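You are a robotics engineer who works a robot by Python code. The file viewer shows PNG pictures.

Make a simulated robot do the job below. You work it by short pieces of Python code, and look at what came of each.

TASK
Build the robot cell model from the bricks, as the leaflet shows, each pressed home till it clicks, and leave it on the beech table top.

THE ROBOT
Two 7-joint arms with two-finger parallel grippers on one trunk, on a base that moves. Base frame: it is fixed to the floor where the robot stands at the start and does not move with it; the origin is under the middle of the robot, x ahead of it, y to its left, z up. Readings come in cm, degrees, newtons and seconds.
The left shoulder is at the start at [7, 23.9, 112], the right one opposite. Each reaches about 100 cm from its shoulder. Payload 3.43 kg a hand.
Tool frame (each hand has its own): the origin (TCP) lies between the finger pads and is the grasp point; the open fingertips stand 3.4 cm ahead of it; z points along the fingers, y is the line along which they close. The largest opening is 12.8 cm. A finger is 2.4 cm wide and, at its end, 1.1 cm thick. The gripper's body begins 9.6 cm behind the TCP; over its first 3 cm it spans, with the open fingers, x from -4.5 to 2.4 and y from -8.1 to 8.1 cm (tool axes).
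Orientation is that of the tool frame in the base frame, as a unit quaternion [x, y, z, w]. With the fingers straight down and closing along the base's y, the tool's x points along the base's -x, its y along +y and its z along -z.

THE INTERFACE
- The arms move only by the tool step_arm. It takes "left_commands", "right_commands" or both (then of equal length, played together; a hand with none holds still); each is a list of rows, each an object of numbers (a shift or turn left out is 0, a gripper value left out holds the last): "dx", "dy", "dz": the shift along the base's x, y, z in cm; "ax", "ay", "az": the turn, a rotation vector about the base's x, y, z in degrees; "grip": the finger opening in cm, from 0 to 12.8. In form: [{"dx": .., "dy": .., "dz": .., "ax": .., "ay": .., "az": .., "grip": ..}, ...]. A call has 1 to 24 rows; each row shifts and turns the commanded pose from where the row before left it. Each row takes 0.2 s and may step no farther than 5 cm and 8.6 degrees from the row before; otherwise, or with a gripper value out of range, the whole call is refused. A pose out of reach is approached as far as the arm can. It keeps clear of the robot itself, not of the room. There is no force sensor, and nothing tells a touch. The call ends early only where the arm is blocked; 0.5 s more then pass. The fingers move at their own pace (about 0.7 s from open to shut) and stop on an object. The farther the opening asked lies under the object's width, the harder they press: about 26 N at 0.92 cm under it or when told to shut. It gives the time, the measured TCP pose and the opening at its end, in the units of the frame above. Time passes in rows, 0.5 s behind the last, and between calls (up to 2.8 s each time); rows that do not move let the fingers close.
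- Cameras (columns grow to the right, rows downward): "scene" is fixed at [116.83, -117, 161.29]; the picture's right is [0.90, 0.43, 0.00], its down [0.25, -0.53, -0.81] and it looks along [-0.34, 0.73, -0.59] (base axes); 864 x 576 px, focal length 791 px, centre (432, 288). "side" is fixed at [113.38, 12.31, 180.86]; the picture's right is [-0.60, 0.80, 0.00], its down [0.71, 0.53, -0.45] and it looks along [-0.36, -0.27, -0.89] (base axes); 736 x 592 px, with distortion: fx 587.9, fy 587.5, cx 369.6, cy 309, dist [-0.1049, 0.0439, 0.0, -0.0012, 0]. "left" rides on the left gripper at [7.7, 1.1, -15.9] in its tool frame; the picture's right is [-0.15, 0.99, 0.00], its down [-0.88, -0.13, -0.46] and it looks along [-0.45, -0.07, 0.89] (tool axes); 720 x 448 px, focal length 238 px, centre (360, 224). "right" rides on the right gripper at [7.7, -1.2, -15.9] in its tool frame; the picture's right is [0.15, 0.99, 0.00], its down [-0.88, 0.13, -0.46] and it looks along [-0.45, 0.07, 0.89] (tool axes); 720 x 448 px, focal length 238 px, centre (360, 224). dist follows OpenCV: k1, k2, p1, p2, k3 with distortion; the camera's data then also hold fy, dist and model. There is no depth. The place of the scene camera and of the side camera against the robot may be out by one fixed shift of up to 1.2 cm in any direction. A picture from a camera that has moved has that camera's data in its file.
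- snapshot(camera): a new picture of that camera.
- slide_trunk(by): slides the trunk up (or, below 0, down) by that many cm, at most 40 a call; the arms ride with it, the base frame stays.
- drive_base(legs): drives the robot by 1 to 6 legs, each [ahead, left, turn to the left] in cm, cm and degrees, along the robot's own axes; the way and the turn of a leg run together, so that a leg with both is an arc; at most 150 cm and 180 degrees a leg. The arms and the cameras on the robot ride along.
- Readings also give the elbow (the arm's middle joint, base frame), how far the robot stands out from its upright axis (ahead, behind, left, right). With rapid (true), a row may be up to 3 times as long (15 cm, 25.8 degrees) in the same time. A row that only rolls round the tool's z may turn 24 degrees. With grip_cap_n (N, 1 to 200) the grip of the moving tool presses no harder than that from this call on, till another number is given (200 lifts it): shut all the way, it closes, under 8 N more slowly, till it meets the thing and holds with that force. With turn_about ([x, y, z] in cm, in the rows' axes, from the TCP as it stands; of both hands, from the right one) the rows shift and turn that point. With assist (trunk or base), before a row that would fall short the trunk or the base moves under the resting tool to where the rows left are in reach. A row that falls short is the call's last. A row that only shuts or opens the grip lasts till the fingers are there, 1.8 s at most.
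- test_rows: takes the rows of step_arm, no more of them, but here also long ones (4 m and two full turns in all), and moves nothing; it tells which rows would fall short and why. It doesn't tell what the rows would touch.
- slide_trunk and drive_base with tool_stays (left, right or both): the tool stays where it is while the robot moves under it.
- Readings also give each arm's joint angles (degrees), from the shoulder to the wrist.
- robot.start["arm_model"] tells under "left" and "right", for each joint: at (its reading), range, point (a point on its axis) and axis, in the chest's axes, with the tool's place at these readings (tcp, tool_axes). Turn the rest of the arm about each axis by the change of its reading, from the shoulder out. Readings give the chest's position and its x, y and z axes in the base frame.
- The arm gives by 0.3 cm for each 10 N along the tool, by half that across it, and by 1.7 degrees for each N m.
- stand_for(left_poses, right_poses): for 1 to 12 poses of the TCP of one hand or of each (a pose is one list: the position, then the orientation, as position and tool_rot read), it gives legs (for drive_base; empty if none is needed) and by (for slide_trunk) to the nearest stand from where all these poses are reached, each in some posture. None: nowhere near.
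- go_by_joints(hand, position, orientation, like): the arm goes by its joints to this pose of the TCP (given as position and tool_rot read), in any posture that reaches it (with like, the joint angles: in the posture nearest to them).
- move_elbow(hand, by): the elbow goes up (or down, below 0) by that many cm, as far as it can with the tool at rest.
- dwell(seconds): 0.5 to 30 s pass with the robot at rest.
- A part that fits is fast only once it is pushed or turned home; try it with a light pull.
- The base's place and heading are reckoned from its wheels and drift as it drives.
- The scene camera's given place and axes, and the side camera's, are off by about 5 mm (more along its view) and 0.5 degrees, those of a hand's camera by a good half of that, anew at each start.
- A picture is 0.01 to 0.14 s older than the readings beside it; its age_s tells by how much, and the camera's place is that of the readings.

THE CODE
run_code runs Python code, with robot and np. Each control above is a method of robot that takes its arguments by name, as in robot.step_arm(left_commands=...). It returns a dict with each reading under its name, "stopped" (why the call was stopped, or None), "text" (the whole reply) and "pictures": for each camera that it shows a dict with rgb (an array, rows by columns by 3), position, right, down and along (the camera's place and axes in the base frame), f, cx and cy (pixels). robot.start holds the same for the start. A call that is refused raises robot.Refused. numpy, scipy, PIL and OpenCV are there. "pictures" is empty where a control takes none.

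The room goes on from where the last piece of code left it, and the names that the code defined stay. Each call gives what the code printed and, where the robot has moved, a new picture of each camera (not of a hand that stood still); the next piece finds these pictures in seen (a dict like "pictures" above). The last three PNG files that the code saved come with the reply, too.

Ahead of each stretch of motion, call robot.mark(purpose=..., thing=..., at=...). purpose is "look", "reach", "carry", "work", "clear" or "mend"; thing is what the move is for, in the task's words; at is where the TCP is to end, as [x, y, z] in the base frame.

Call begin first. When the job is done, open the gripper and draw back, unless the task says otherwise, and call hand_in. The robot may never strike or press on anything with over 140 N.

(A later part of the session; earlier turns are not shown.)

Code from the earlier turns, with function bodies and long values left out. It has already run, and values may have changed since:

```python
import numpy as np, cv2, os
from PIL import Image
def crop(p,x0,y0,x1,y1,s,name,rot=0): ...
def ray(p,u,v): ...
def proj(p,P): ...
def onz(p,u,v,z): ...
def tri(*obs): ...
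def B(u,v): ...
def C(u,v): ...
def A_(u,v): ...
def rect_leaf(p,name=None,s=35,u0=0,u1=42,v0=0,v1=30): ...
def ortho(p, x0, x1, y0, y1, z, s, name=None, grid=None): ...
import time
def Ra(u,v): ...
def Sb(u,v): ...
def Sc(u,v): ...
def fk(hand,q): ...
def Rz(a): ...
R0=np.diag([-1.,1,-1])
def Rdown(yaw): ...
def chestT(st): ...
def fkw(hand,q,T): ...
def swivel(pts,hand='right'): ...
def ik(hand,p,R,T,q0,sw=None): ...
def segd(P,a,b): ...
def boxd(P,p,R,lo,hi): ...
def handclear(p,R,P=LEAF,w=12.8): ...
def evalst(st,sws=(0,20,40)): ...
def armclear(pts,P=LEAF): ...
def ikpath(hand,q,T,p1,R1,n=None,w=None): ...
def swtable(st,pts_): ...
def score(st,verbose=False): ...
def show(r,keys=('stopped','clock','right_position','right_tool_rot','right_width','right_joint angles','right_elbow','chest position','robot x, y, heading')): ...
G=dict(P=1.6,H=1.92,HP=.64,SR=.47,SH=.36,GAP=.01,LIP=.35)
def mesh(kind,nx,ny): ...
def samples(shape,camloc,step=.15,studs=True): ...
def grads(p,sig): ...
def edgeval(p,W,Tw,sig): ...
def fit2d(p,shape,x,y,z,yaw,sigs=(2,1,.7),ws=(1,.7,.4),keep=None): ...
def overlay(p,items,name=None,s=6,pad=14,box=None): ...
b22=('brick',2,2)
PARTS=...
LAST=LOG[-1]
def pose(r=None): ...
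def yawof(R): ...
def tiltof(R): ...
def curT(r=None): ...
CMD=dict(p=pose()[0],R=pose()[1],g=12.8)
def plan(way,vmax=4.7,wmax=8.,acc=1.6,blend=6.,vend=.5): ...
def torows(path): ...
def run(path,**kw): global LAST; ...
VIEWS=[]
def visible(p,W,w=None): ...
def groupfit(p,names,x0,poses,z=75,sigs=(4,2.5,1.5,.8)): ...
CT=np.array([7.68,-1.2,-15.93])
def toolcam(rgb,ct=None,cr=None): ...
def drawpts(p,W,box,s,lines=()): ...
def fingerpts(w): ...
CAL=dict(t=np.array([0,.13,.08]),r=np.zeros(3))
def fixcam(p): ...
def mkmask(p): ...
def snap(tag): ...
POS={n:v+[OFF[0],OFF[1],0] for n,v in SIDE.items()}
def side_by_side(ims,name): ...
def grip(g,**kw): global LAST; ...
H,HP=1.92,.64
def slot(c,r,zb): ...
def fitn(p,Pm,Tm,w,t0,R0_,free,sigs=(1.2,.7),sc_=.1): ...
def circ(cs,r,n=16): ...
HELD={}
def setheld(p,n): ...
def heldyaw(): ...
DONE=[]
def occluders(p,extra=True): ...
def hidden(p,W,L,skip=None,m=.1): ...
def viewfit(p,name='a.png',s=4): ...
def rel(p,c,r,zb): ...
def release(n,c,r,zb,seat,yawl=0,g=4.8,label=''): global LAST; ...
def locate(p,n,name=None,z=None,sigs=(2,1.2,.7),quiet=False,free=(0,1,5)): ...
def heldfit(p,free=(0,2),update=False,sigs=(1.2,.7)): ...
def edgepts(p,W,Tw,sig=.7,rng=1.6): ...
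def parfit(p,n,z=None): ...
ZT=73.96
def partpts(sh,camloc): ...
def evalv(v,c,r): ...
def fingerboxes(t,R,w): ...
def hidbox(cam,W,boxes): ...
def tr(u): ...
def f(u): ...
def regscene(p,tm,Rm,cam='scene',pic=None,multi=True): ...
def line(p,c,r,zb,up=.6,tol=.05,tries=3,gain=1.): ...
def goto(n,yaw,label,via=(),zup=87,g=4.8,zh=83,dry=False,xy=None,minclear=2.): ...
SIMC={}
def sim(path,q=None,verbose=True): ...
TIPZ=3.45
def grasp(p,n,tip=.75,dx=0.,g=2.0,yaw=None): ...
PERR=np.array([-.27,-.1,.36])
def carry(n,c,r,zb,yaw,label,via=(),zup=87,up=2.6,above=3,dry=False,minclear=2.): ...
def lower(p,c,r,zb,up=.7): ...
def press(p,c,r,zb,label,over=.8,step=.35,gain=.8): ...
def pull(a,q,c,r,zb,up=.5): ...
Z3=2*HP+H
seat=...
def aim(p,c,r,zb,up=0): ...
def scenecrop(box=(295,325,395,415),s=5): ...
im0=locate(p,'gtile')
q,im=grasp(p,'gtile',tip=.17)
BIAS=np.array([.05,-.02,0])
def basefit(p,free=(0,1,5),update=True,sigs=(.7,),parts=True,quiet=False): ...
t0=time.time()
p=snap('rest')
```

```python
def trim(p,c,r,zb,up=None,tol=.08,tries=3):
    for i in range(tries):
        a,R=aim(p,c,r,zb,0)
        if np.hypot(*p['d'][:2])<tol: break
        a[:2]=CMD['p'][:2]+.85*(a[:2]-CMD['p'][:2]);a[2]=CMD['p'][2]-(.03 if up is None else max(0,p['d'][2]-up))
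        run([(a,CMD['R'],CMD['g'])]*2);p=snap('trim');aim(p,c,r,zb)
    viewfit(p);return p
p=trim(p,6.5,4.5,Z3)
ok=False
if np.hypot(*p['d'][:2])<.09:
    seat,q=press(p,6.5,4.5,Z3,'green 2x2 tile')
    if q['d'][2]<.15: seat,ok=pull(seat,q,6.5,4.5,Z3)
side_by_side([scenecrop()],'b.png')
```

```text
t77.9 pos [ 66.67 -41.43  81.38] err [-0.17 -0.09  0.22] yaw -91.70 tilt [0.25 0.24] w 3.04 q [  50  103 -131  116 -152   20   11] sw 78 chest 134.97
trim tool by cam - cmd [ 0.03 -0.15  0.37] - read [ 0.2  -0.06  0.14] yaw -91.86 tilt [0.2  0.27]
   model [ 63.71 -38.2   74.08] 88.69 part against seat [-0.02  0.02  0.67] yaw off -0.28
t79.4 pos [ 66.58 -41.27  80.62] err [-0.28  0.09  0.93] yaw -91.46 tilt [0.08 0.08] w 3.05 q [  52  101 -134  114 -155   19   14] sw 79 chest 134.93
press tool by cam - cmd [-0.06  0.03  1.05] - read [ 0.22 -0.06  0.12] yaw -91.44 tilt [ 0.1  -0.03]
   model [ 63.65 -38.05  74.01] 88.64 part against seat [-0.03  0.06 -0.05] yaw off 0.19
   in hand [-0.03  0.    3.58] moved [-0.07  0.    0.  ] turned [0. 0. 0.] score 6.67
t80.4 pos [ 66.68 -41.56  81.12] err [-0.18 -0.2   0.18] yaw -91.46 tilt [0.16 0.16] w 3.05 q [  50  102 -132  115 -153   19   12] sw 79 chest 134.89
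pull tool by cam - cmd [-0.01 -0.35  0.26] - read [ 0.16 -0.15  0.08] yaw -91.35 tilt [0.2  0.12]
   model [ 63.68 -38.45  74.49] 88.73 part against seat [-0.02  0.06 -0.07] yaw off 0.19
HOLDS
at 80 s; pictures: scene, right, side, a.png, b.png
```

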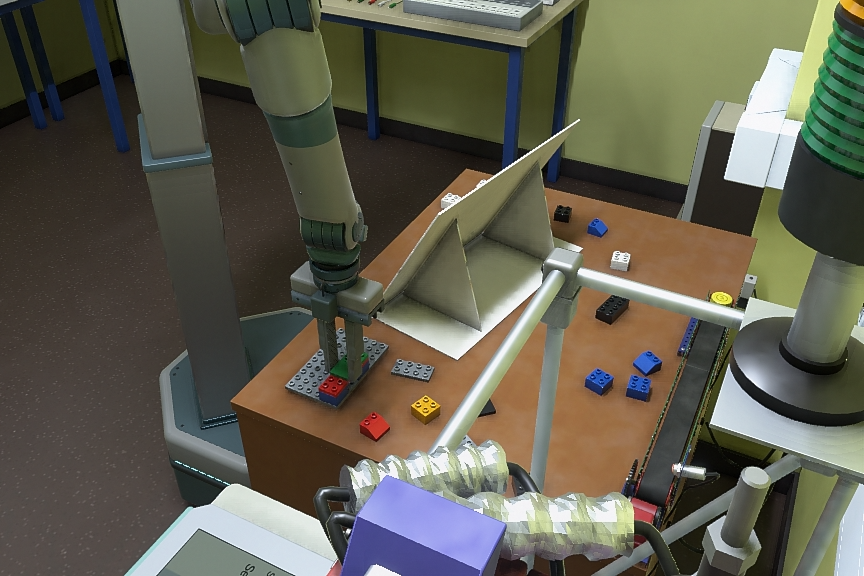

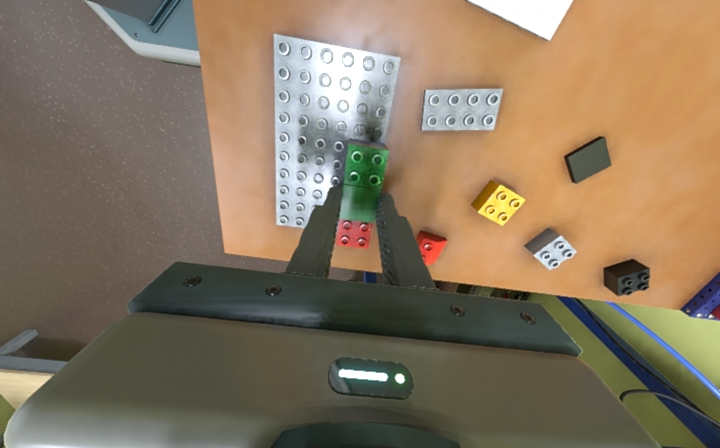

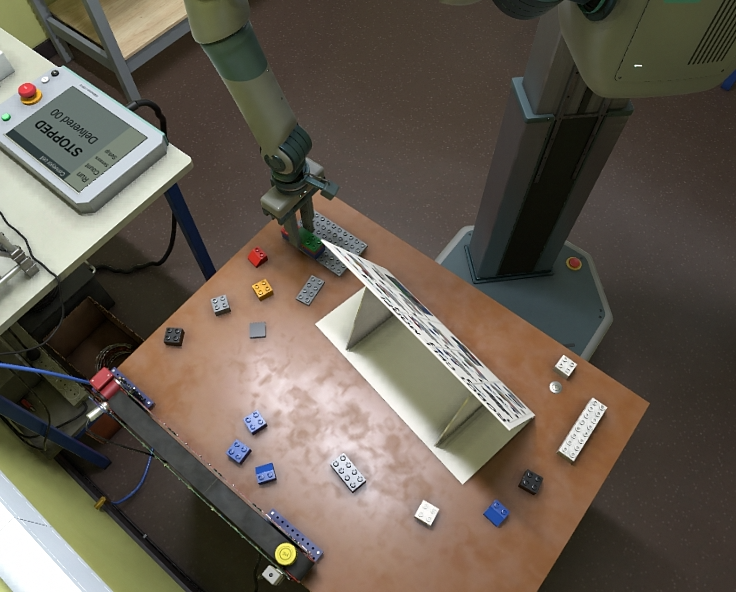

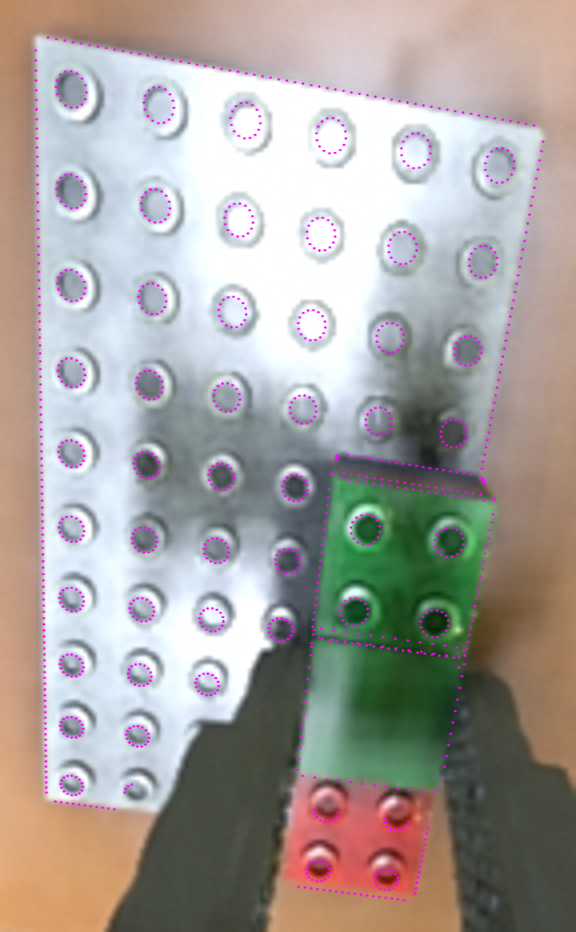

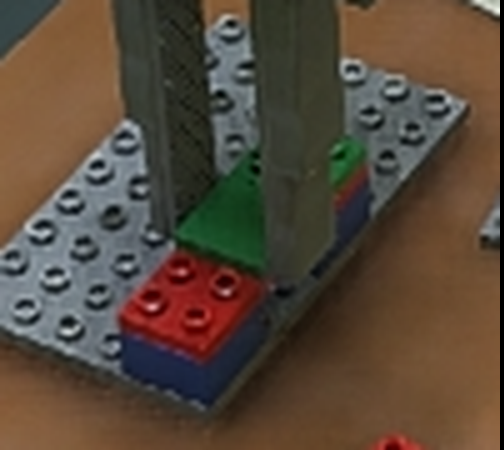

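```python
def seatit(p,c,r,zb,label,up=.7,over=.8):
    p=lower(p,c,r,zb,up=up);p=trim(p,c,r,zb);ok=False;seat=None;q=p
    if np.hypot(*p['d'][:2])<.09:
        seat,q=press(p,c,r,zb,label,over=over)
        if q['d'][2]<.15: seat,ok=pull(seat,q,c,r,zb)
    return seat,ok,q
def report(*ims):
    a=np.array(Image.open('a.png').convert('RGB'));f=min(1,600/a.shape[0],650/a.shape[1]);a=cv2.resize(a,None,fx=f,fy=f,interpolation=cv2.INTER_AREA)
    side_by_side([a,*ims],'a.png')
release('gtile',6.5,4.5,Z3,seat,label='green 2x2 tile')
p=goto('blk1',POS['blk1'][2]-90,'black 2x2 brick',zup=86,zh=83)
im0=locate(p,'blk1')
q,im=grasp(p,'blk1',tip=.7)
assert 2.8<LAST['right_width']<3.25
BIAS=np.array([.03,-.02,0])
p=carry('blk1',8.5,4.5,Z3,-90,'black 2x2 brick',zup=84)
seat,ok,q=seatit(p,8.5,4.5,Z3,'black 2x2 brick',up=.85)
report(im,scenecrop())
```

```text
released gtile 4.8 None
rows 11 clear {'up': 25.4, 'fore': 13.4, 'fing': 15.1, 'body': 12.6, 'cam': 6.9, 'fl': 11.2} margin 14 j 5 end q [  24   84  -79   50  -52   47 -130] sw 51 err 0.01
t84.0 pos [ 98.94 -48.08  83.13] err [-0.3  -0.07  0.13] yaw -55.54 tilt [0.11 0.2 ] w 4.8 q [  35   86  -92   53  -50   45 -130] sw 54 chest 134.82
h_blk1 tool by cam - cmd [-0.22 -0.18  0.36] - read [ 0.08 -0.11  0.23] yaw -55.72 tilt [0.13 0.21]
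blk1 at [ 99.03 -48.39  32.81] moved [-0.22 -0.38 -1.78] score 9.4
t86.7 pos [ 98.94 -48.31  78.1 ] err [-0.31 -0.1   0.29] yaw -57.13 tilt [0.37 0.19] w 3.02 q [  30   78  -92   43  -42   44 -135] sw 59 chest 134.82
held_blk1 tool by cam - cmd [-0.23  0.04  0.49] - read [0.08 0.14 0.21] yaw -57.25 tilt [0.41 0.12]
blk1 at [ 99.05 -48.26  32.32] moved [ 0.02  0.13 -0.49] score 9.5
held [-0.1   0.01  4.27] yaw in hand 89.58
rows 11 clear {'up': 22.0, 'fore': 16.7, 'fing': 18.2, 'body': 15.7, 'cam': 9.7, 'fl': 14.0} margin 18 j 3 end q [  48  108 -129  114 -139   16   -6] sw 77 err 0.01
t90.5 pos [ 66.77 -44.74  83.88] err [-0.23 -0.02  0.21] yaw -90.65 tilt [0.41 0.24] w 3.02 q [  46  108 -128  115 -141   16   -4] sw 78 chest 134.72
hov_blk1 tool by cam - cmd [-0.18 -0.21  0.48] - read [ 0.05 -0.18  0.28] yaw -90.78 tilt [0.41 0.24]
   model [ 63.62 -38.36  74.19] 88.43 part against seat [ 0.12 -0.18  2.5 ] yaw off 0.37
   in hand [-0.12  0.    4.27] moved [-0.02 -0.    0.  ] turned [0. 0. 0.] score 10.26
t91.4 pos [ 66.57 -44.61  82.18] err [-0.32 -0.07  0.16] yaw -91.13 tilt [ 0.08 -0.08] w 3.02 q [  52  107 -134  113 -145   16    0] sw 78 chest 134.72
low tool by cam - cmd [-0.1  -0.2   0.28] - read [ 0.21 -0.13  0.12] yaw -91.27 tilt [-0.08 -0.06]
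   model [ 63.71 -38.31  74.06] 88.44 part against seat [ 0.03 -0.02  0.77] yaw off -0.13
t93.2 pos [ 66.61 -44.58  81.16] err [-0.25 -0.06  0.71] yaw -91.13 tilt [-0.08 -0.24] w 3.06 q [  56  105 -138  112 -147   15    2] sw 79 chest 134.74
press tool by cam - cmd [-0.23 -0.14  0.99] - read [ 0.02 -0.09  0.27] yaw -91.34 tilt [-0.12 -0.28]
   model [ 63.61 -38.28  73.94] 88.52 part against seat [-0.03  0.04  0.02] yaw off -0.29
   in hand [-0.12  0.01  4.27] moved [-0.02  0.    0.  ] turned [0. 0. 0.] score 9.43
t94.2 pos [ 66.56 -44.63  81.89] err [-0.3  -0.11  0.14] yaw -91.13 tilt [-0.08  0.08] w 3.07 q [  54  106 -135  113 -146   16    0] sw 78 chest 134.64
pull tool by cam - cmd [-0.21 -0.1   0.28] - read [0.09 0.01 0.13] yaw -91.22 tilt [-0.06  0.1 ]
   model [ 63.61 -38.28  74.57] 88.75 part against seat [-0.04  0.04 -0.02] yaw off -0.4
HOLDS
at 94 s; pictures: scene, right, side, a.png
```

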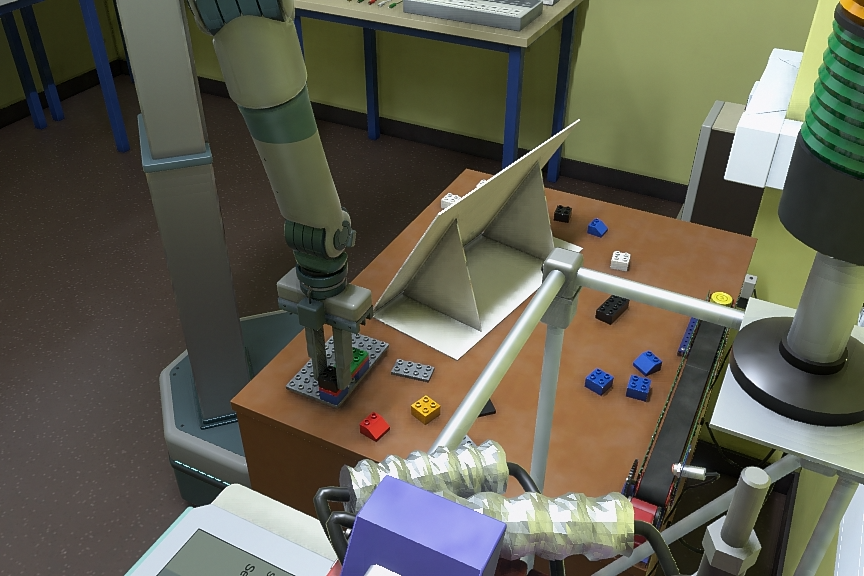

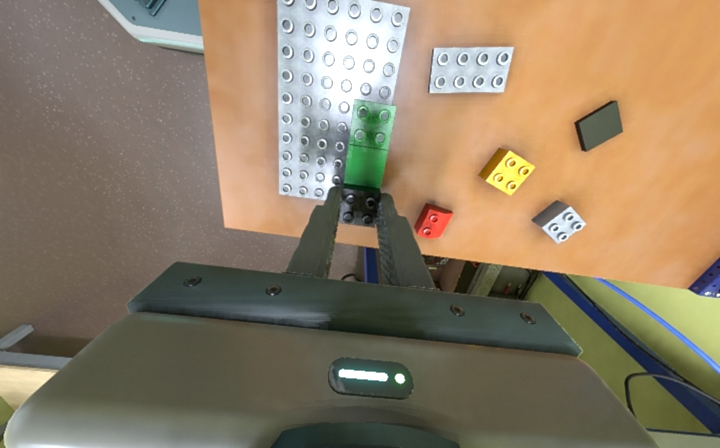

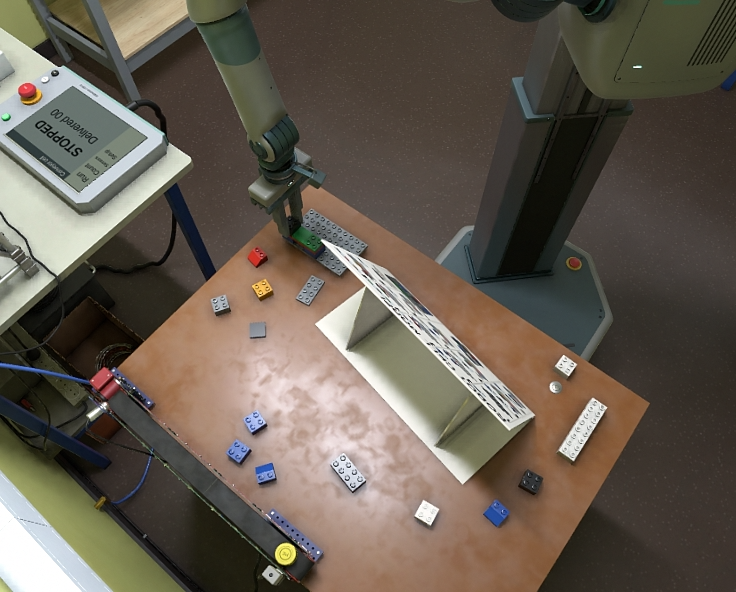

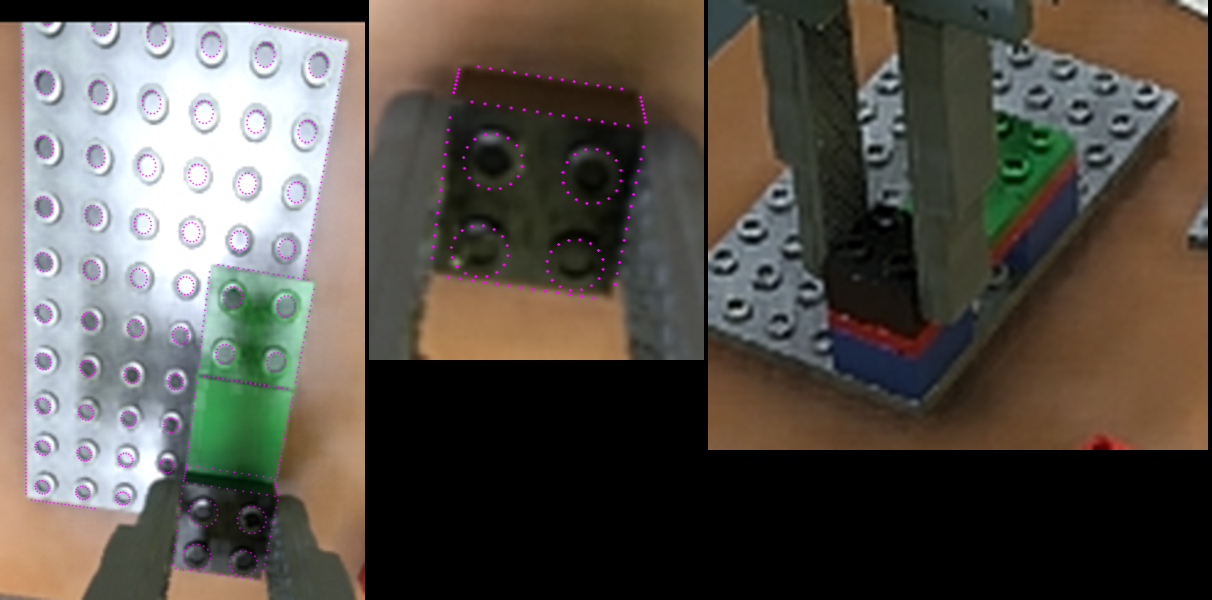

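```python
release('blk1',8.5,4.5,Z3,seat,label='black 2x2 brick')
p=goto('rs',POS['rs'][2],'red slope brick',zup=86,zh=82.5)
im0=locate(p,'rs')
q,im=grasp(p,'rs',tip=.7)
side_by_side([im0,im],'a.png')
crop(p,270,130,450,260,5,'b.png')
```

```text
released blk1 4.73 None
rows 15 clear {'up': 33.9, 'fore': 16.3, 'fing': 16.7, 'body': 11.8, 'cam': 10.1, 'fl': 14.4} margin 13 j 5 end q [ -15  101  -75  100 -151   -1  -60] sw 91 err 0.0
t98.5 pos [ 75.22 -47.2   82.59] err [-0.31 -0.07  0.09] yaw -12.86 tilt [-0. -0.] w 4.73 q [  -8  102  -82  101 -151    0  -61] sw 90 chest 134.76
h_rs tool by cam - cmd [-0.28 -0.05  0.31] - read [0.03 0.02 0.22] yaw -12.9 tilt [ 0.04 -0.04]
rs at [ 75.59 -47.36 -11.14] moved [ 0.06 -0.23  1.41] score 5.9
t101.0 pos [ 75.58 -47.3   78.12] err [-0.29  0.01  0.27] yaw -11.14 tilt [0.35 0.08] w 3.09 q [ -23   96  -68   95 -152   -1  -61] sw 90 chest 134.76
held_rs tool by cam - cmd [-0.21  0.09  0.45] - read [0.08 0.08 0.17] yaw -11.13 tilt [0.2  0.06]
rs at [ 75.61 -47.14  -9.57] moved [0.02 0.22 1.57] score 6.2
held [0.05 0.08 4.28] yaw in hand 1.56
at 101 s; pictures: scene, right, side, a.png, b.png
```

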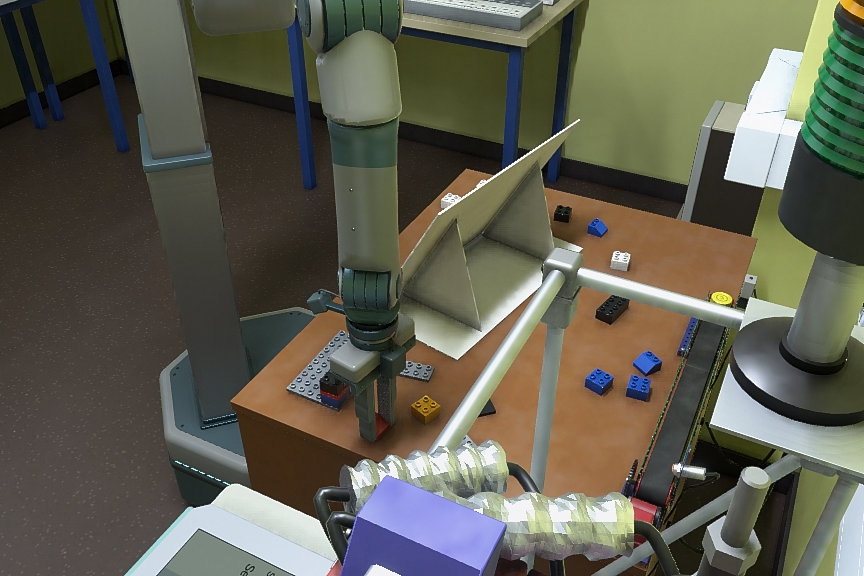

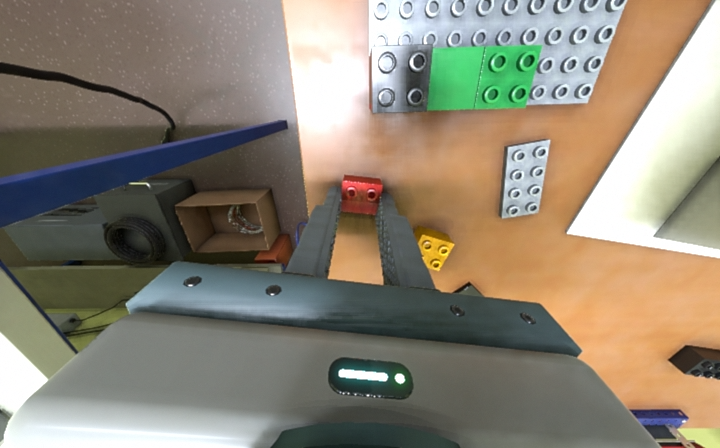

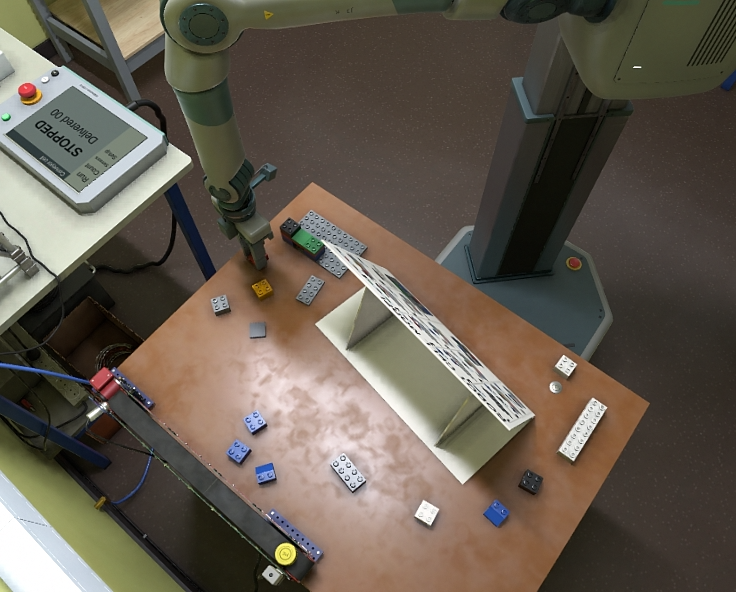

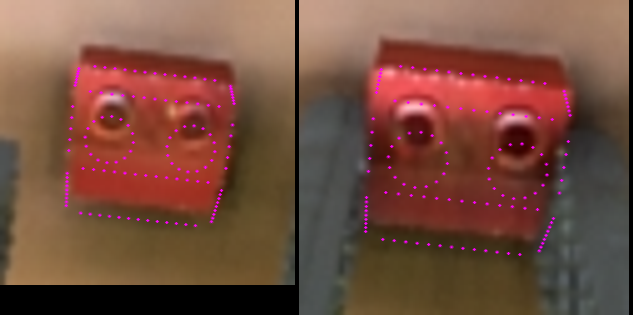

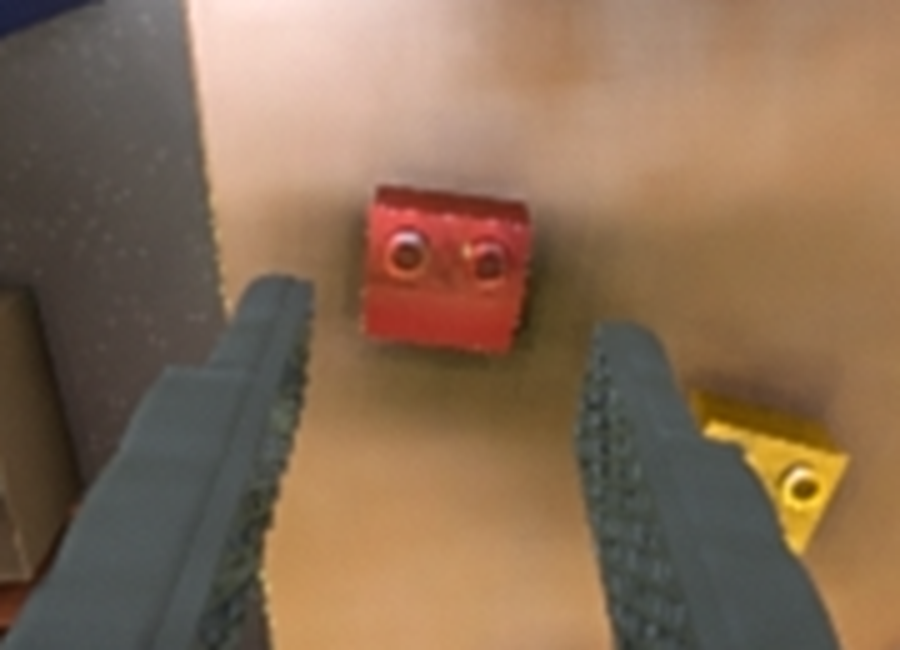

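```python
def locate(p,n,name=None,z=None,sigs=(.7,),free=(0,1,5),rng=.8):
    z=ZT if z is None else z;t0=np.r_[POS[n][:2],z];R0_=Rz(POS[n][2]);old=POS[n].copy()
    Pm,Tm,w=partpts(PARTS[n][0],R0_.T@(p['position']-t0));m=visible(p,Pm@R0_.T+t0)
    if m.sum()<20: print(n,'hidden');return np.zeros((10,10,3),np.uint8)
    Pm,Tm,w=Pm[m],Tm[m],w[m];gr=np.arange(-rng,rng+.01,.1)
    c=sorted((-(w*edgeval(p,Pm@R.T+t0+[dx,dy,0],Tm@R.T,.8)**.7).sum(),dx,dy,da) for da in(-3,0,3) for R in[Rz(old[2]+da)] for dx in gr for dy in gr)
    starts=[c[0]]
    for k in c[1:150]:
        if len(starts)<3 and min(np.hypot(k[1]-s[1],k[2]-s[2]) for s in starts)>.29: starts.append(k)
    res=sorted((fitn(p,Pm,Tm,w,t0+[k[1],k[2],0],Rz(old[2]+k[3]),free,sigs=(.7,),sc_=.5) for k in starts),key=lambda x:-x[2]);t,R,s=res[0]
    v=np.r_[t[:2],old[2]+(np.degrees(np.arctan2(R[1,0],R[0,0]))-old[2]+180)%360-180];POS[n]=v
    print(n,'at',v,'moved',v-old,'scores',[round(float(x[2]),1) for x in res],*(['z',round(t[2],2)] if 2 in free else []))
    return overlay(p,[(PARTS[n][0],t,R)],name,s=5,pad=12)
def sethold(q,n):
    zt=ZT+(q['t'][2]-(.5*q['t'][2]+.3*(q['tp'][2]+.1)+.2*(q['cmd'][0][2]+.28)))
    im=locate(q,n,z=zt,rng=.7)
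    HELD.clear();HELD.update(n=n,t=q['R'].T@(np.r_[POS[n][:2],zt]-q['t']),R=R0@Rz(POS[n][2]-yawof(q['R'])))
    print('held',HELD['t'],'yaw in hand',round(heldyaw(),2));return im
def grasp(p,n,tip=.75,dx=0.,g=2.0):
    v=POS[n];y0=yawof(p['R']);dy=(v[2]-y0+45)%90-45;Rc=Rdown(yawof(p['cmd'][1])+dy)
    a=p['cmd'][0]+np.r_[v[:2],0]+Rc@[dx,0,0]-p['t']
    a[2]=ZT+tip+TIPZ-(.45*(p['t'][2]-p['cmd'][0][2])+.35*(p['tp'][2]+.1-p['cmd'][0][2])+.2*.28)
    path=plan([(np.r_[a[:2],a[2]+2.5],Rc,None),(a,None,None)],vmax=2.5)
    run(path+[(a,Rc,CMD['g']),(a,Rc,g)])
    q=snap('held_'+n);return q,sethold(q,n)
im=sethold(q,'rs');ims=[im]+[locate(q,n) for n in('gplate','orange')];side_by_side(ims,'a.png')
carry('rs',3.5,.5,HP,-180,'red slope brick',via=[[68,-44,86,-110]],zup=85,dry=True)
```

```text
rs at [ 75.12 -47.12  -9.46] moved [-0.5   0.02  0.1 ] scores [10.9, 10.9, 10.9]
held [0.54 0.   4.28] yaw in hand 1.67
gplate at [ 74.51 -33.28   7.88] moved [-0.02  0.17 -0.14] scores [14.2, 14.2, 8.6]
orange at [ 80.51 -40.91 -20.91] moved [-0.19 -0.12  1.11] scores [12.7, 12.7, 9.0]
rows 28 clear {'up': 31.9, 'fore': 13.7, 'fing': 9.7, 'body': 6.2, 'cam': 7.0, 'fl': 10.5} margin -10 j 3 end q [  95  125 -157  126 -141   47   72] sw 48 err 0.0
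at 101 s; pictures: a.png
```

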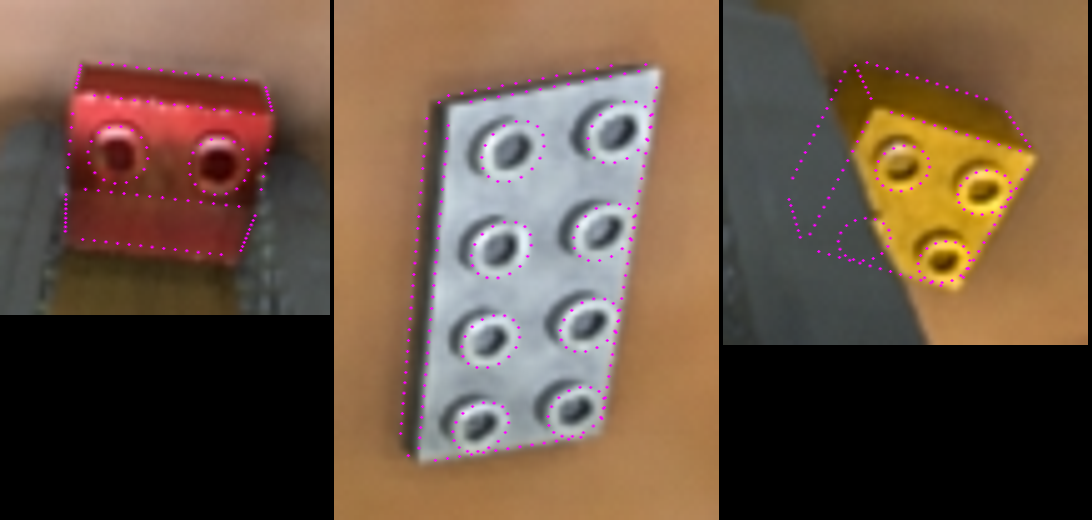

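```python
def carry(n,c,r,zb,yaw,label,via=(),zup=87,up=2.6,above=3,dry=False,minclear=2.,test=False):
    Rd=Rdown(POS['base'][2]-90+yaw-((heldyaw()+45)%90-45));t=slot(c,r,zb)-Rd@HELD['t'];hov=t+[0,0,up]-PERR
    way=[(CMD['p']+[0,0,1.5],CMD['R'],None),(np.r_[CMD['p'][:2],zup],None,None)]+[(w[:3],Rdown(w[3]) if len(w)>3 else None,None) for w in via]+[(hov+[0,0,above],None,None),(hov+[0,0,1.5],Rd,None),(hov,None,None)]
    path=plan(way,wmax=8.4);sim(path)
    if test: print(robot.test_rows(right_commands=torows(path[::-2][::-1]))['text'])
    if dry: return path
    assert min(SIMC.values())>minclear,SIMC
    robot.mark(purpose='carry',thing=label,at=[float(x) for x in t])
    run(path);p=snap('hov_'+n);aim(p,c,r,zb);heldfit(p,(0,1,5));viewfit(p);return p
BIAS=np.array([.03,0,0])
path=carry('rs',3.5,.5,HP,-180,'red slope brick',via=[[66,-43,85.5]],zup=85.5,dry=True,test=True)
print(np.array([np.r_[p_,yawof(R_)] for p_,R_,g_ in path])[::2])
```

```text
rows 24 clear {'up': 31.9, 'fore': 13.7, 'fing': 9.6, 'body': 6.2, 'cam': 6.6, 'fl': 10.5} margin -10 j 3 end q [  96  127 -157  126 -140   48   69] sw 46 err 0.0
every row is in reach
[[  75.87  -47.31   79.28  -10.79]
 [  75.87  -47.31   81.71  -23.69]
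 [  75.45  -47.13   83.93  -39.83]
 [  73.69  -46.36   85.15  -55.97]
 [  71.6   -45.44   85.48  -72.11]
 [  69.49  -44.47   85.48  -88.25]
 [  67.46  -43.35   85.4  -104.39]
 [  65.56  -42.03   85.23 -120.53]
 [  63.83  -40.51   84.97 -136.67]
 [  62.28  -38.83   84.6  -152.81]
 [  60.78  -37.15   84.04 -168.95]
 [  60.17  -36.48   82.12  177.08]]
at 101 s; pictures: scene, side
```

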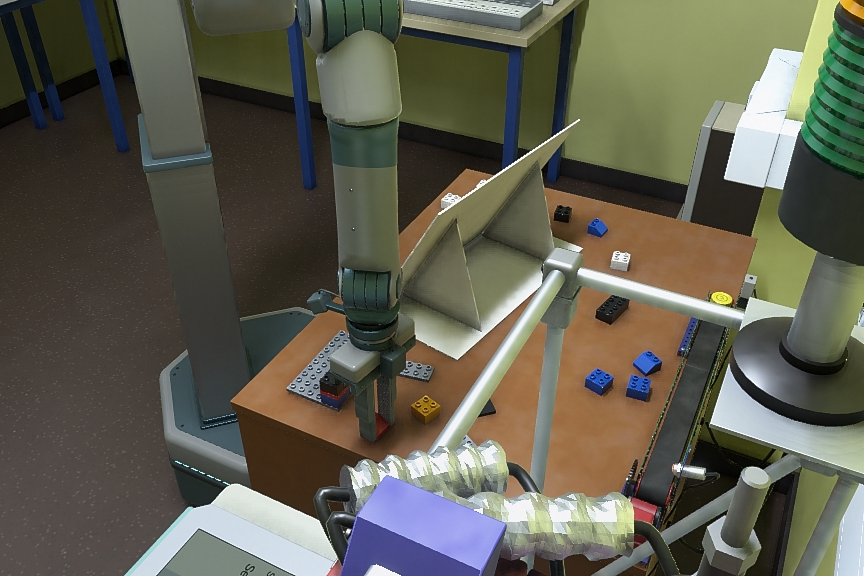

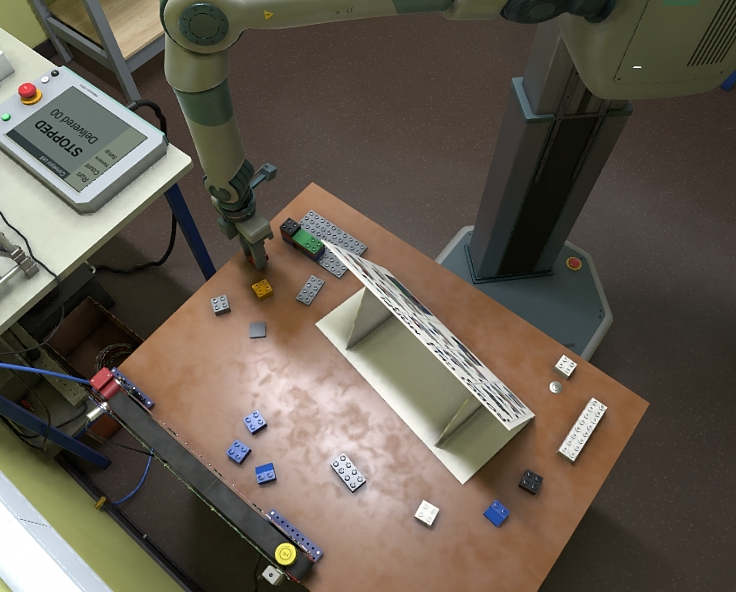

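```python
p=carry('rs',3.5,.5,HP,-180,'red slope brick',via=[[66,-43,85.5]],zup=85.5)
report(scenecrop())
```

```text
rows 24 clear {'up': 31.9, 'fore': 13.7, 'fing': 9.6, 'body': 6.2, 'cam': 6.6, 'fl': 10.5} margin -10 j 3 end q [  96  127 -157  126 -140   48   69] sw 46 err 0.0
t107.3 pos [ 59.7  -36.52  81.51] err [-0.47 -0.04  0.39] yaw 177.02 tilt [-0.01 -0.23] w 3.06 q [-19  95 -76 127 -11 -33 -32] sw 98 chest 135.04
hov_rs tool by cam - cmd [-0.37 -0.07  0.34] - read [ 0.11 -0.02 -0.05] yaw 176.94 tilt [-0.04 -0.2 ]
   model [ 63.66 -38.16  73.95] 89.02 part against seat [-0.17 -0.06  2.6 ] yaw off -0.42
   in hand [ 0.61 -0.01  4.28] moved [ 0.07 -0.01  0.  ] turned [0.   0.   0.96] score 8.97
at 107 s; pictures: scene, right, side, a.png
```

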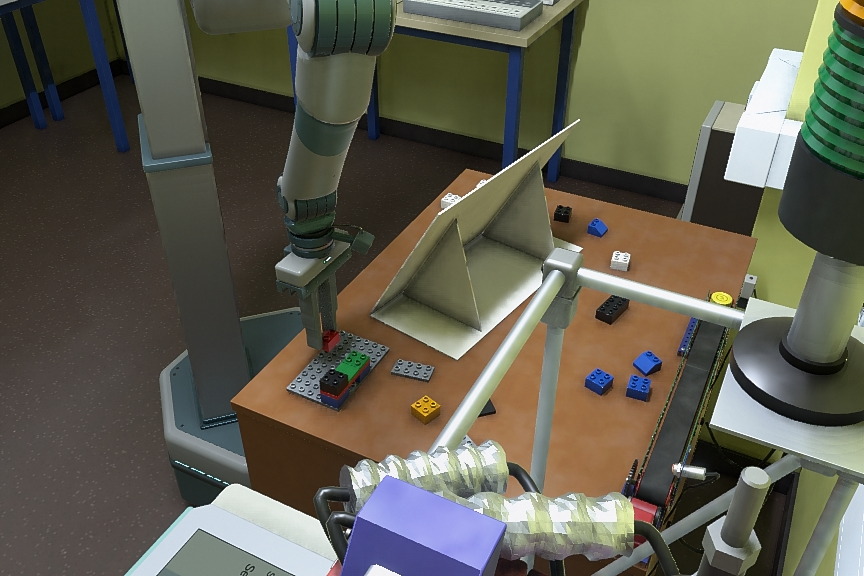

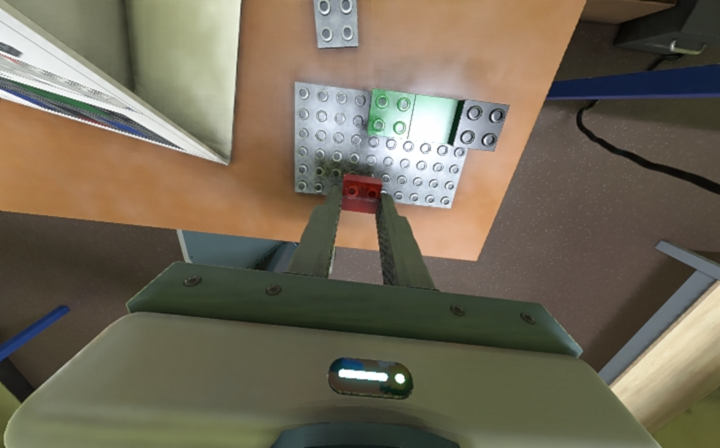

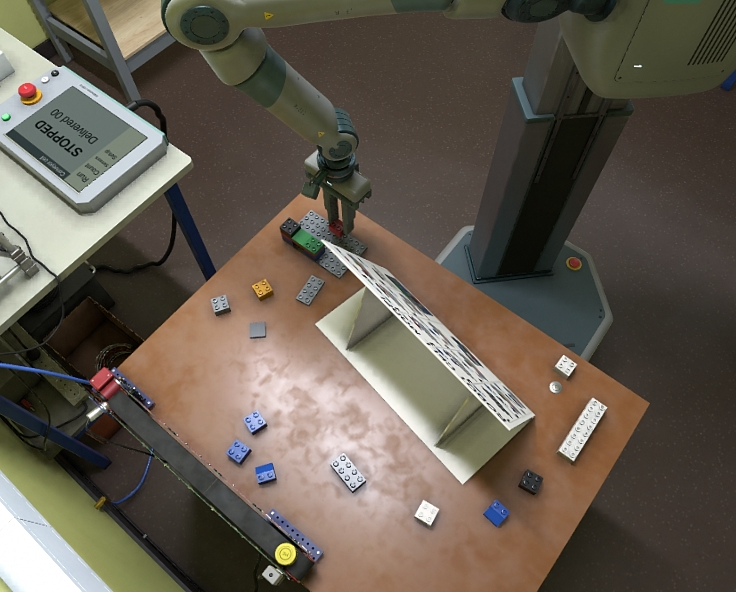

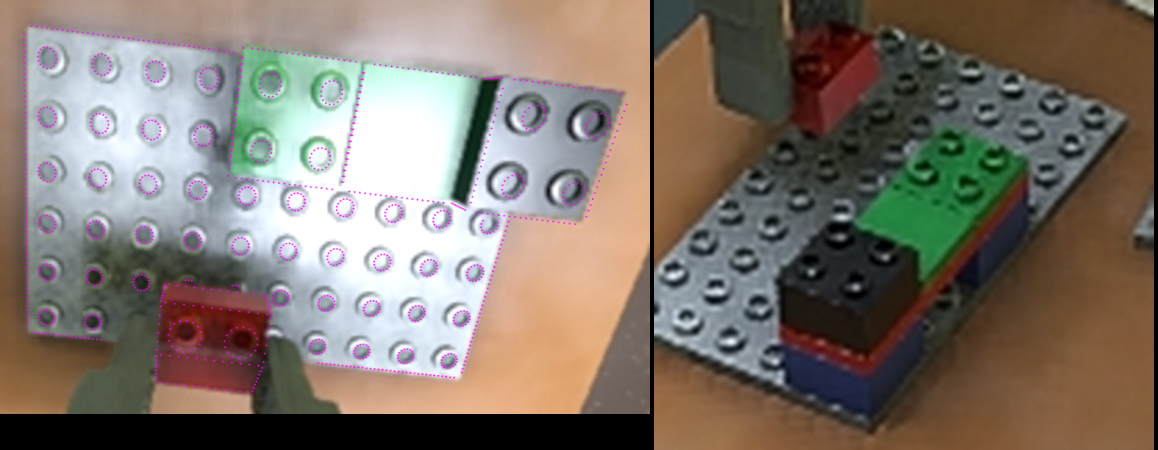

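```python
def heldview(vs,name='a.png',s=8,box=(332,164,394,228)):
    Pm=partpts(PARTS[HELD['n']][0],HELD['R'].T@(CT-HELD['t']))[0][::2]
    ims=[drawpts(toolcam(v['rgb'],CT+CAL['t']),Pm@HELD['R'].T+HELD['t'],box,s) for v in vs];side_by_side(ims,name)
heldview([q,p])
for v in(q,p): heldfit(v,(0,1,5),sigs=(.7,));heldfit(v,(0,1,2,5),sigs=(.7,))
```

```text
in hand [ 0.55 -0.01  4.28] moved [ 0.01 -0.01  0.  ] turned [0.   0.   0.25] score 10.81
   in hand [0.44 0.01 4.61] moved [-0.1   0.01  0.33] turned [0.   0.   0.42] score 10.96
   in hand [ 0.61 -0.01  4.28] moved [ 0.07 -0.01  0.  ] turned [0.   0.   0.96] score 8.97
   in hand [ 0.68 -0.03  4.05] moved [ 0.14 -0.03 -0.23] turned [0.   0.   1.21] score 9.03
at 107 s; pictures: a.png
```

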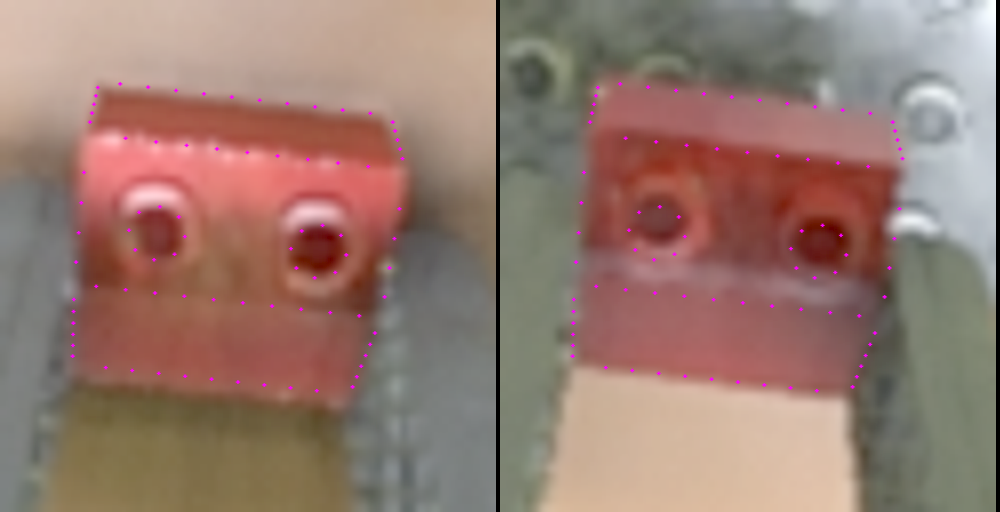

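```python
heldfit(p,(0,1,5),update=True,sigs=(.7,));HELD['t'][0]=.625;p.pop('d')
seat,ok,q=seatit(p,3.5,.5,HP,'red slope brick')
report(scenecrop())
```

```text
in hand [ 0.61 -0.01  4.28] moved [ 0.07 -0.01  0.  ] turned [0.   0.   0.96] score 8.97
   model [ 63.66 -38.16  73.95] 89.02 part against seat [-0.09 -0.05  2.6 ] yaw off -1.37
t109.0 pos [ 60.06 -36.34  79.4 ] err [-0.2   0.1   0.18] yaw 178.17 tilt [ 0.11 -0.12] w 3.06 q [-19  92 -75 124  -8 -32 -36] sw 96 chest 135.04
low tool by cam - cmd [-0.17  0.02  0.37] - read [ 0.03 -0.08  0.19] yaw 177.97 tilt [ 0.25 -0.14]
   model [ 63.6  -38.06  73.74] 89.36 part against seat [0.25 0.   0.93] yaw off -0.67
t109.6 pos [ 59.86 -36.57  79.54] err [-0.19 -0.12  0.35] yaw 178.17 tilt [ 0.11 -0.12] w 3.06 q [-19  92 -75 124  -9 -32 -36] sw 97 chest 135.04
trim tool by cam - cmd [ 0.02 -0.05  0.3 ] - read [ 0.21  0.07 -0.05] yaw 177.99 tilt [ 0.14 -0.17]
   model [ 63.71 -38.14  73.66] 89.38 part against seat [ 0.13 -0.    0.9 ] yaw off -0.67
t110.1 pos [ 59.73 -36.45  79.44] err [-0.21  0.01  0.28] yaw 178.17 tilt [ 0.11 -0.12] w 3.06 q [-19  92 -75 124  -9 -32 -36] sw 97 chest 135.04
trim tool by cam - cmd [-0.17 -0.08  0.37] - read [ 0.04 -0.09  0.09] yaw 178.11 tilt [ 0.16 -0.11]
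   model [ 63.61 -38.14  73.7 ] 89.45 part against seat [-0.07 -0.03  0.91] yaw off -0.63
t111.7 pos [ 59.68 -36.42  78.85] err [-0.32  0.02  1.4 ] yaw 179.08 tilt [-0.   -0.23] w 3.06 q [-20  91 -75 123  -9 -32 -37] sw 97 chest 134.94
press tool by cam - cmd [-0.12 -0.16  1.54] - read [ 0.2  -0.17  0.14] yaw 178.98 tilt [-0.06 -0.07]
   model [ 63.62 -38.23  74.08] 89.19 part against seat [ 0.04  0.   -0.01] yaw off 0.5
   in hand [ 0.55 -0.01  4.28] moved [-0.07  0.    0.  ] turned [0. 0. 0.] score 7.17
t112.8 pos [ 59.69 -36.41  79.07] err [-0.31  0.03  0.33] yaw 179.08 tilt [ 0.23 -0.12] w 3.06 q [-20  92 -75 124  -8 -32 -37] sw 97 chest 134.9
pull tool by cam - cmd [-0.16 -0.03  0.41] - read [ 0.15 -0.05  0.07] yaw 178.99 tilt [ 0.34 -0.25]
   model [ 63.55 -38.09  74.19] 89.23 part against seat [0.03 0.   0.03] yaw off 0.47
HOLDS
at 113 s; pictures: scene, right, side, a.png
```

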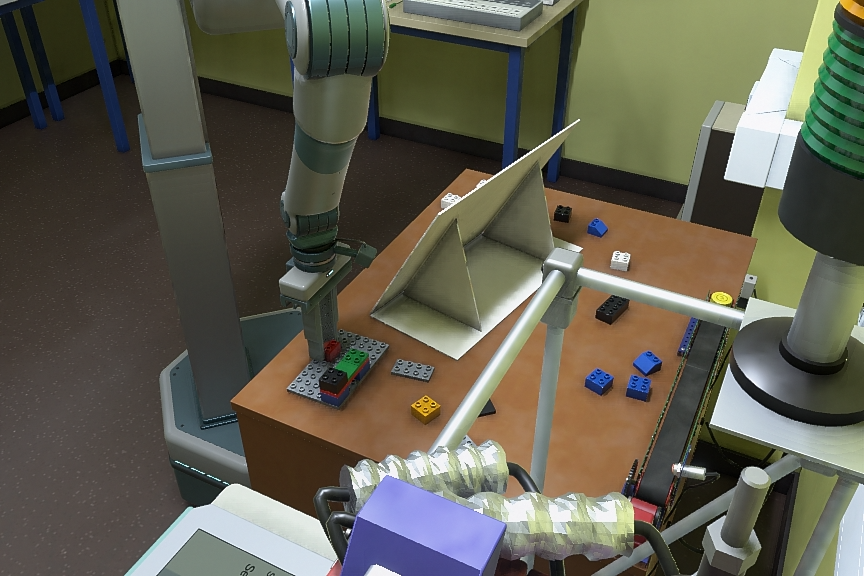

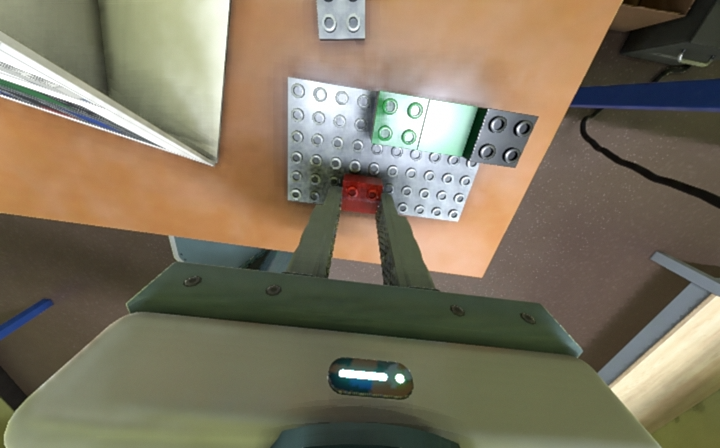

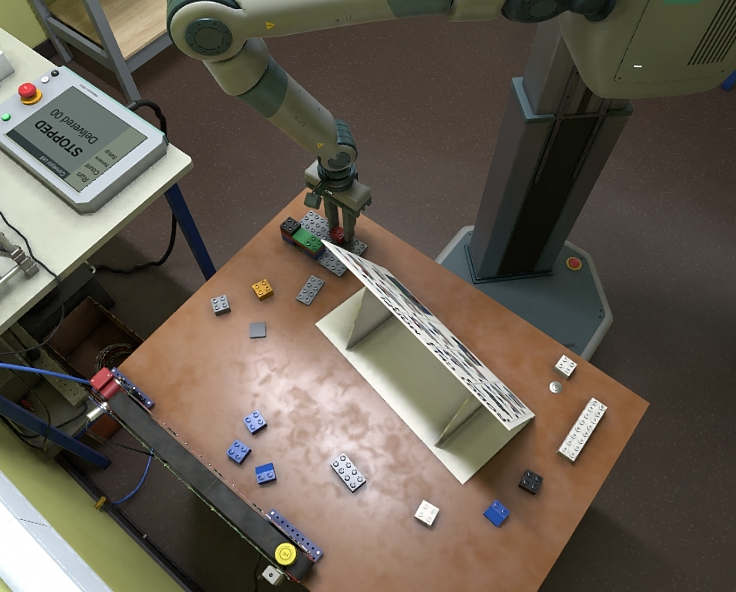

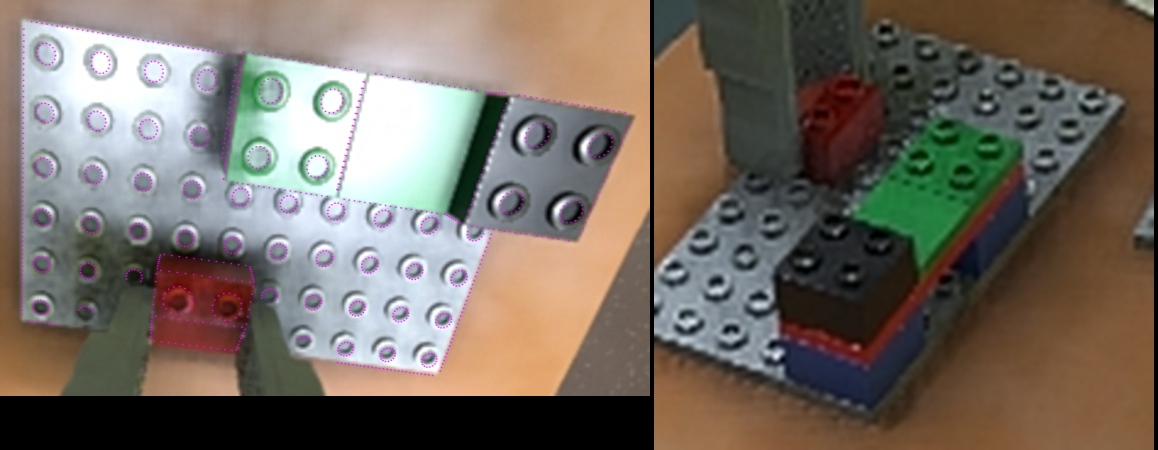

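```python
vs=[v for v in VIEWS if 'fit' in v];print([(v['tag'],v['fit'][0][1]) for v in vs])
test=[vs[3],vs[7]]+vs[-6:]
def trial(v,SH,RI,RO,SO,wo,GAP):
    G.update(SH=SH,RI=RI,GAP=GAP);_,tb,Rb=v['fit'];done=DONE[:v['fit'][0][1]]
    L=[(n,sh,tb+Rb@t,Rb@Rz(a)) for n,sh,t,a in done]+[('held',b22,v['t']+v['R']@[.3,0,4.3],v['R']@R0)];Ps=[];Ts=[];ws=[]
    for n,sh,t,a in [('base',PARTS['base'][0],np.zeros(3),0)]+done:
        Rl=Rz(a);Pm,Tm,w=partpts(sh,(Rb@Rl).T@(v['position']-tb-Rb@t));st=mesh(*sh)[3]
        if len(st) and wo:
            c,ct=circ(st+[0,0,SO],RO);Pm=np.vstack([Pm,c]);Tm=np.vstack([Tm,ct]);w=np.r_[w,wo*np.ones(len(c))]
        Pm=Pm@Rl.T+t;Tm=Tm@Rl.T;W=Pm@Rb.T+tb;m=visible(v,W)&~hidden(v,W,L,n,m=.3);Ps.append(Pm[m]);Ts.append(Tm[m]);ws.append(w[m])
    t,R,s=fitn(v,np.vstack(Ps),np.vstack(Ts),np.concatenate(ws),tb,Rb,(0,1,2,5),sigs=(.9,.7));return s,t[2]-(v['t'][2]-v['tp'][2])*.5
for SH in(.45,.36,.3,.24,.18):
    r_=np.array([trial(v,SH,.275,.49,.3,.5,.02) for v in test]);print(SH,r_[:,0].mean().round(3),r_[:,1])
for GAP in(0,.04):
    r_=np.array([trial(v,.3,.275,.49,.3,.5,GAP) for v in test]);print('gap',GAP,r_[:,0].mean().round(3),r_[:,1])
for SO in(.1,.2,.4):
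    r_=np.array([trial(v,.3,.275,.49,SO,.5,.02) for v in test]);print('SO',SO,r_[:,0].mean().round(3),r_[:,1])
G.update(SH=.45,RI=.275,GAP=.02)
```

```text
[('hov_gtile', 4), ('low', 4), ('rest', 4), ('trim', 4), ('press', 4), ('pull', 4), ('hov_blk1', 5), ('low', 5), ('press', 5), ('pull', 5), ('hov_rs', 6), ('low', 6), ('trim', 6), ('trim', 6), ('press', 6), ('pull', 6)]
0.45 8.086 [74.02 74.02 73.96 73.65 73.69 73.66 74.   74.15]
0.36 8.162 [74.06 74.07 74.02 73.74 73.77 73.75 74.02 74.23]
0.3 8.193 [74.09 74.11 74.05 73.78 73.82 73.8  74.04 74.21]
0.24 8.284 [74.14 74.16 73.8  73.83 73.86 73.84 74.1  74.26]
0.18 8.239 [74.19 74.22 73.84 73.86 73.9  73.87 74.13 74.27]
gap 0 8.135 [74.08 74.12 74.03 73.78 73.82 73.79 74.01 74.16]
gap 0.04 8.283 [74.12 74.11 73.77 73.78 73.82 73.8  74.06 74.22]
SO 0.1 8.09 [74.07 74.06 74.05 73.8  73.84 73.81 74.06 74.26]
SO 0.2 8.245 [74.1  74.15 73.8  73.8  73.83 73.81 74.05 74.21]
SO 0.4 8.145 [74.1  74.1  74.05 73.77 73.8  73.79 74.03 74.2 ]
at 113 s; pictures: none, as the robot has not moved
```

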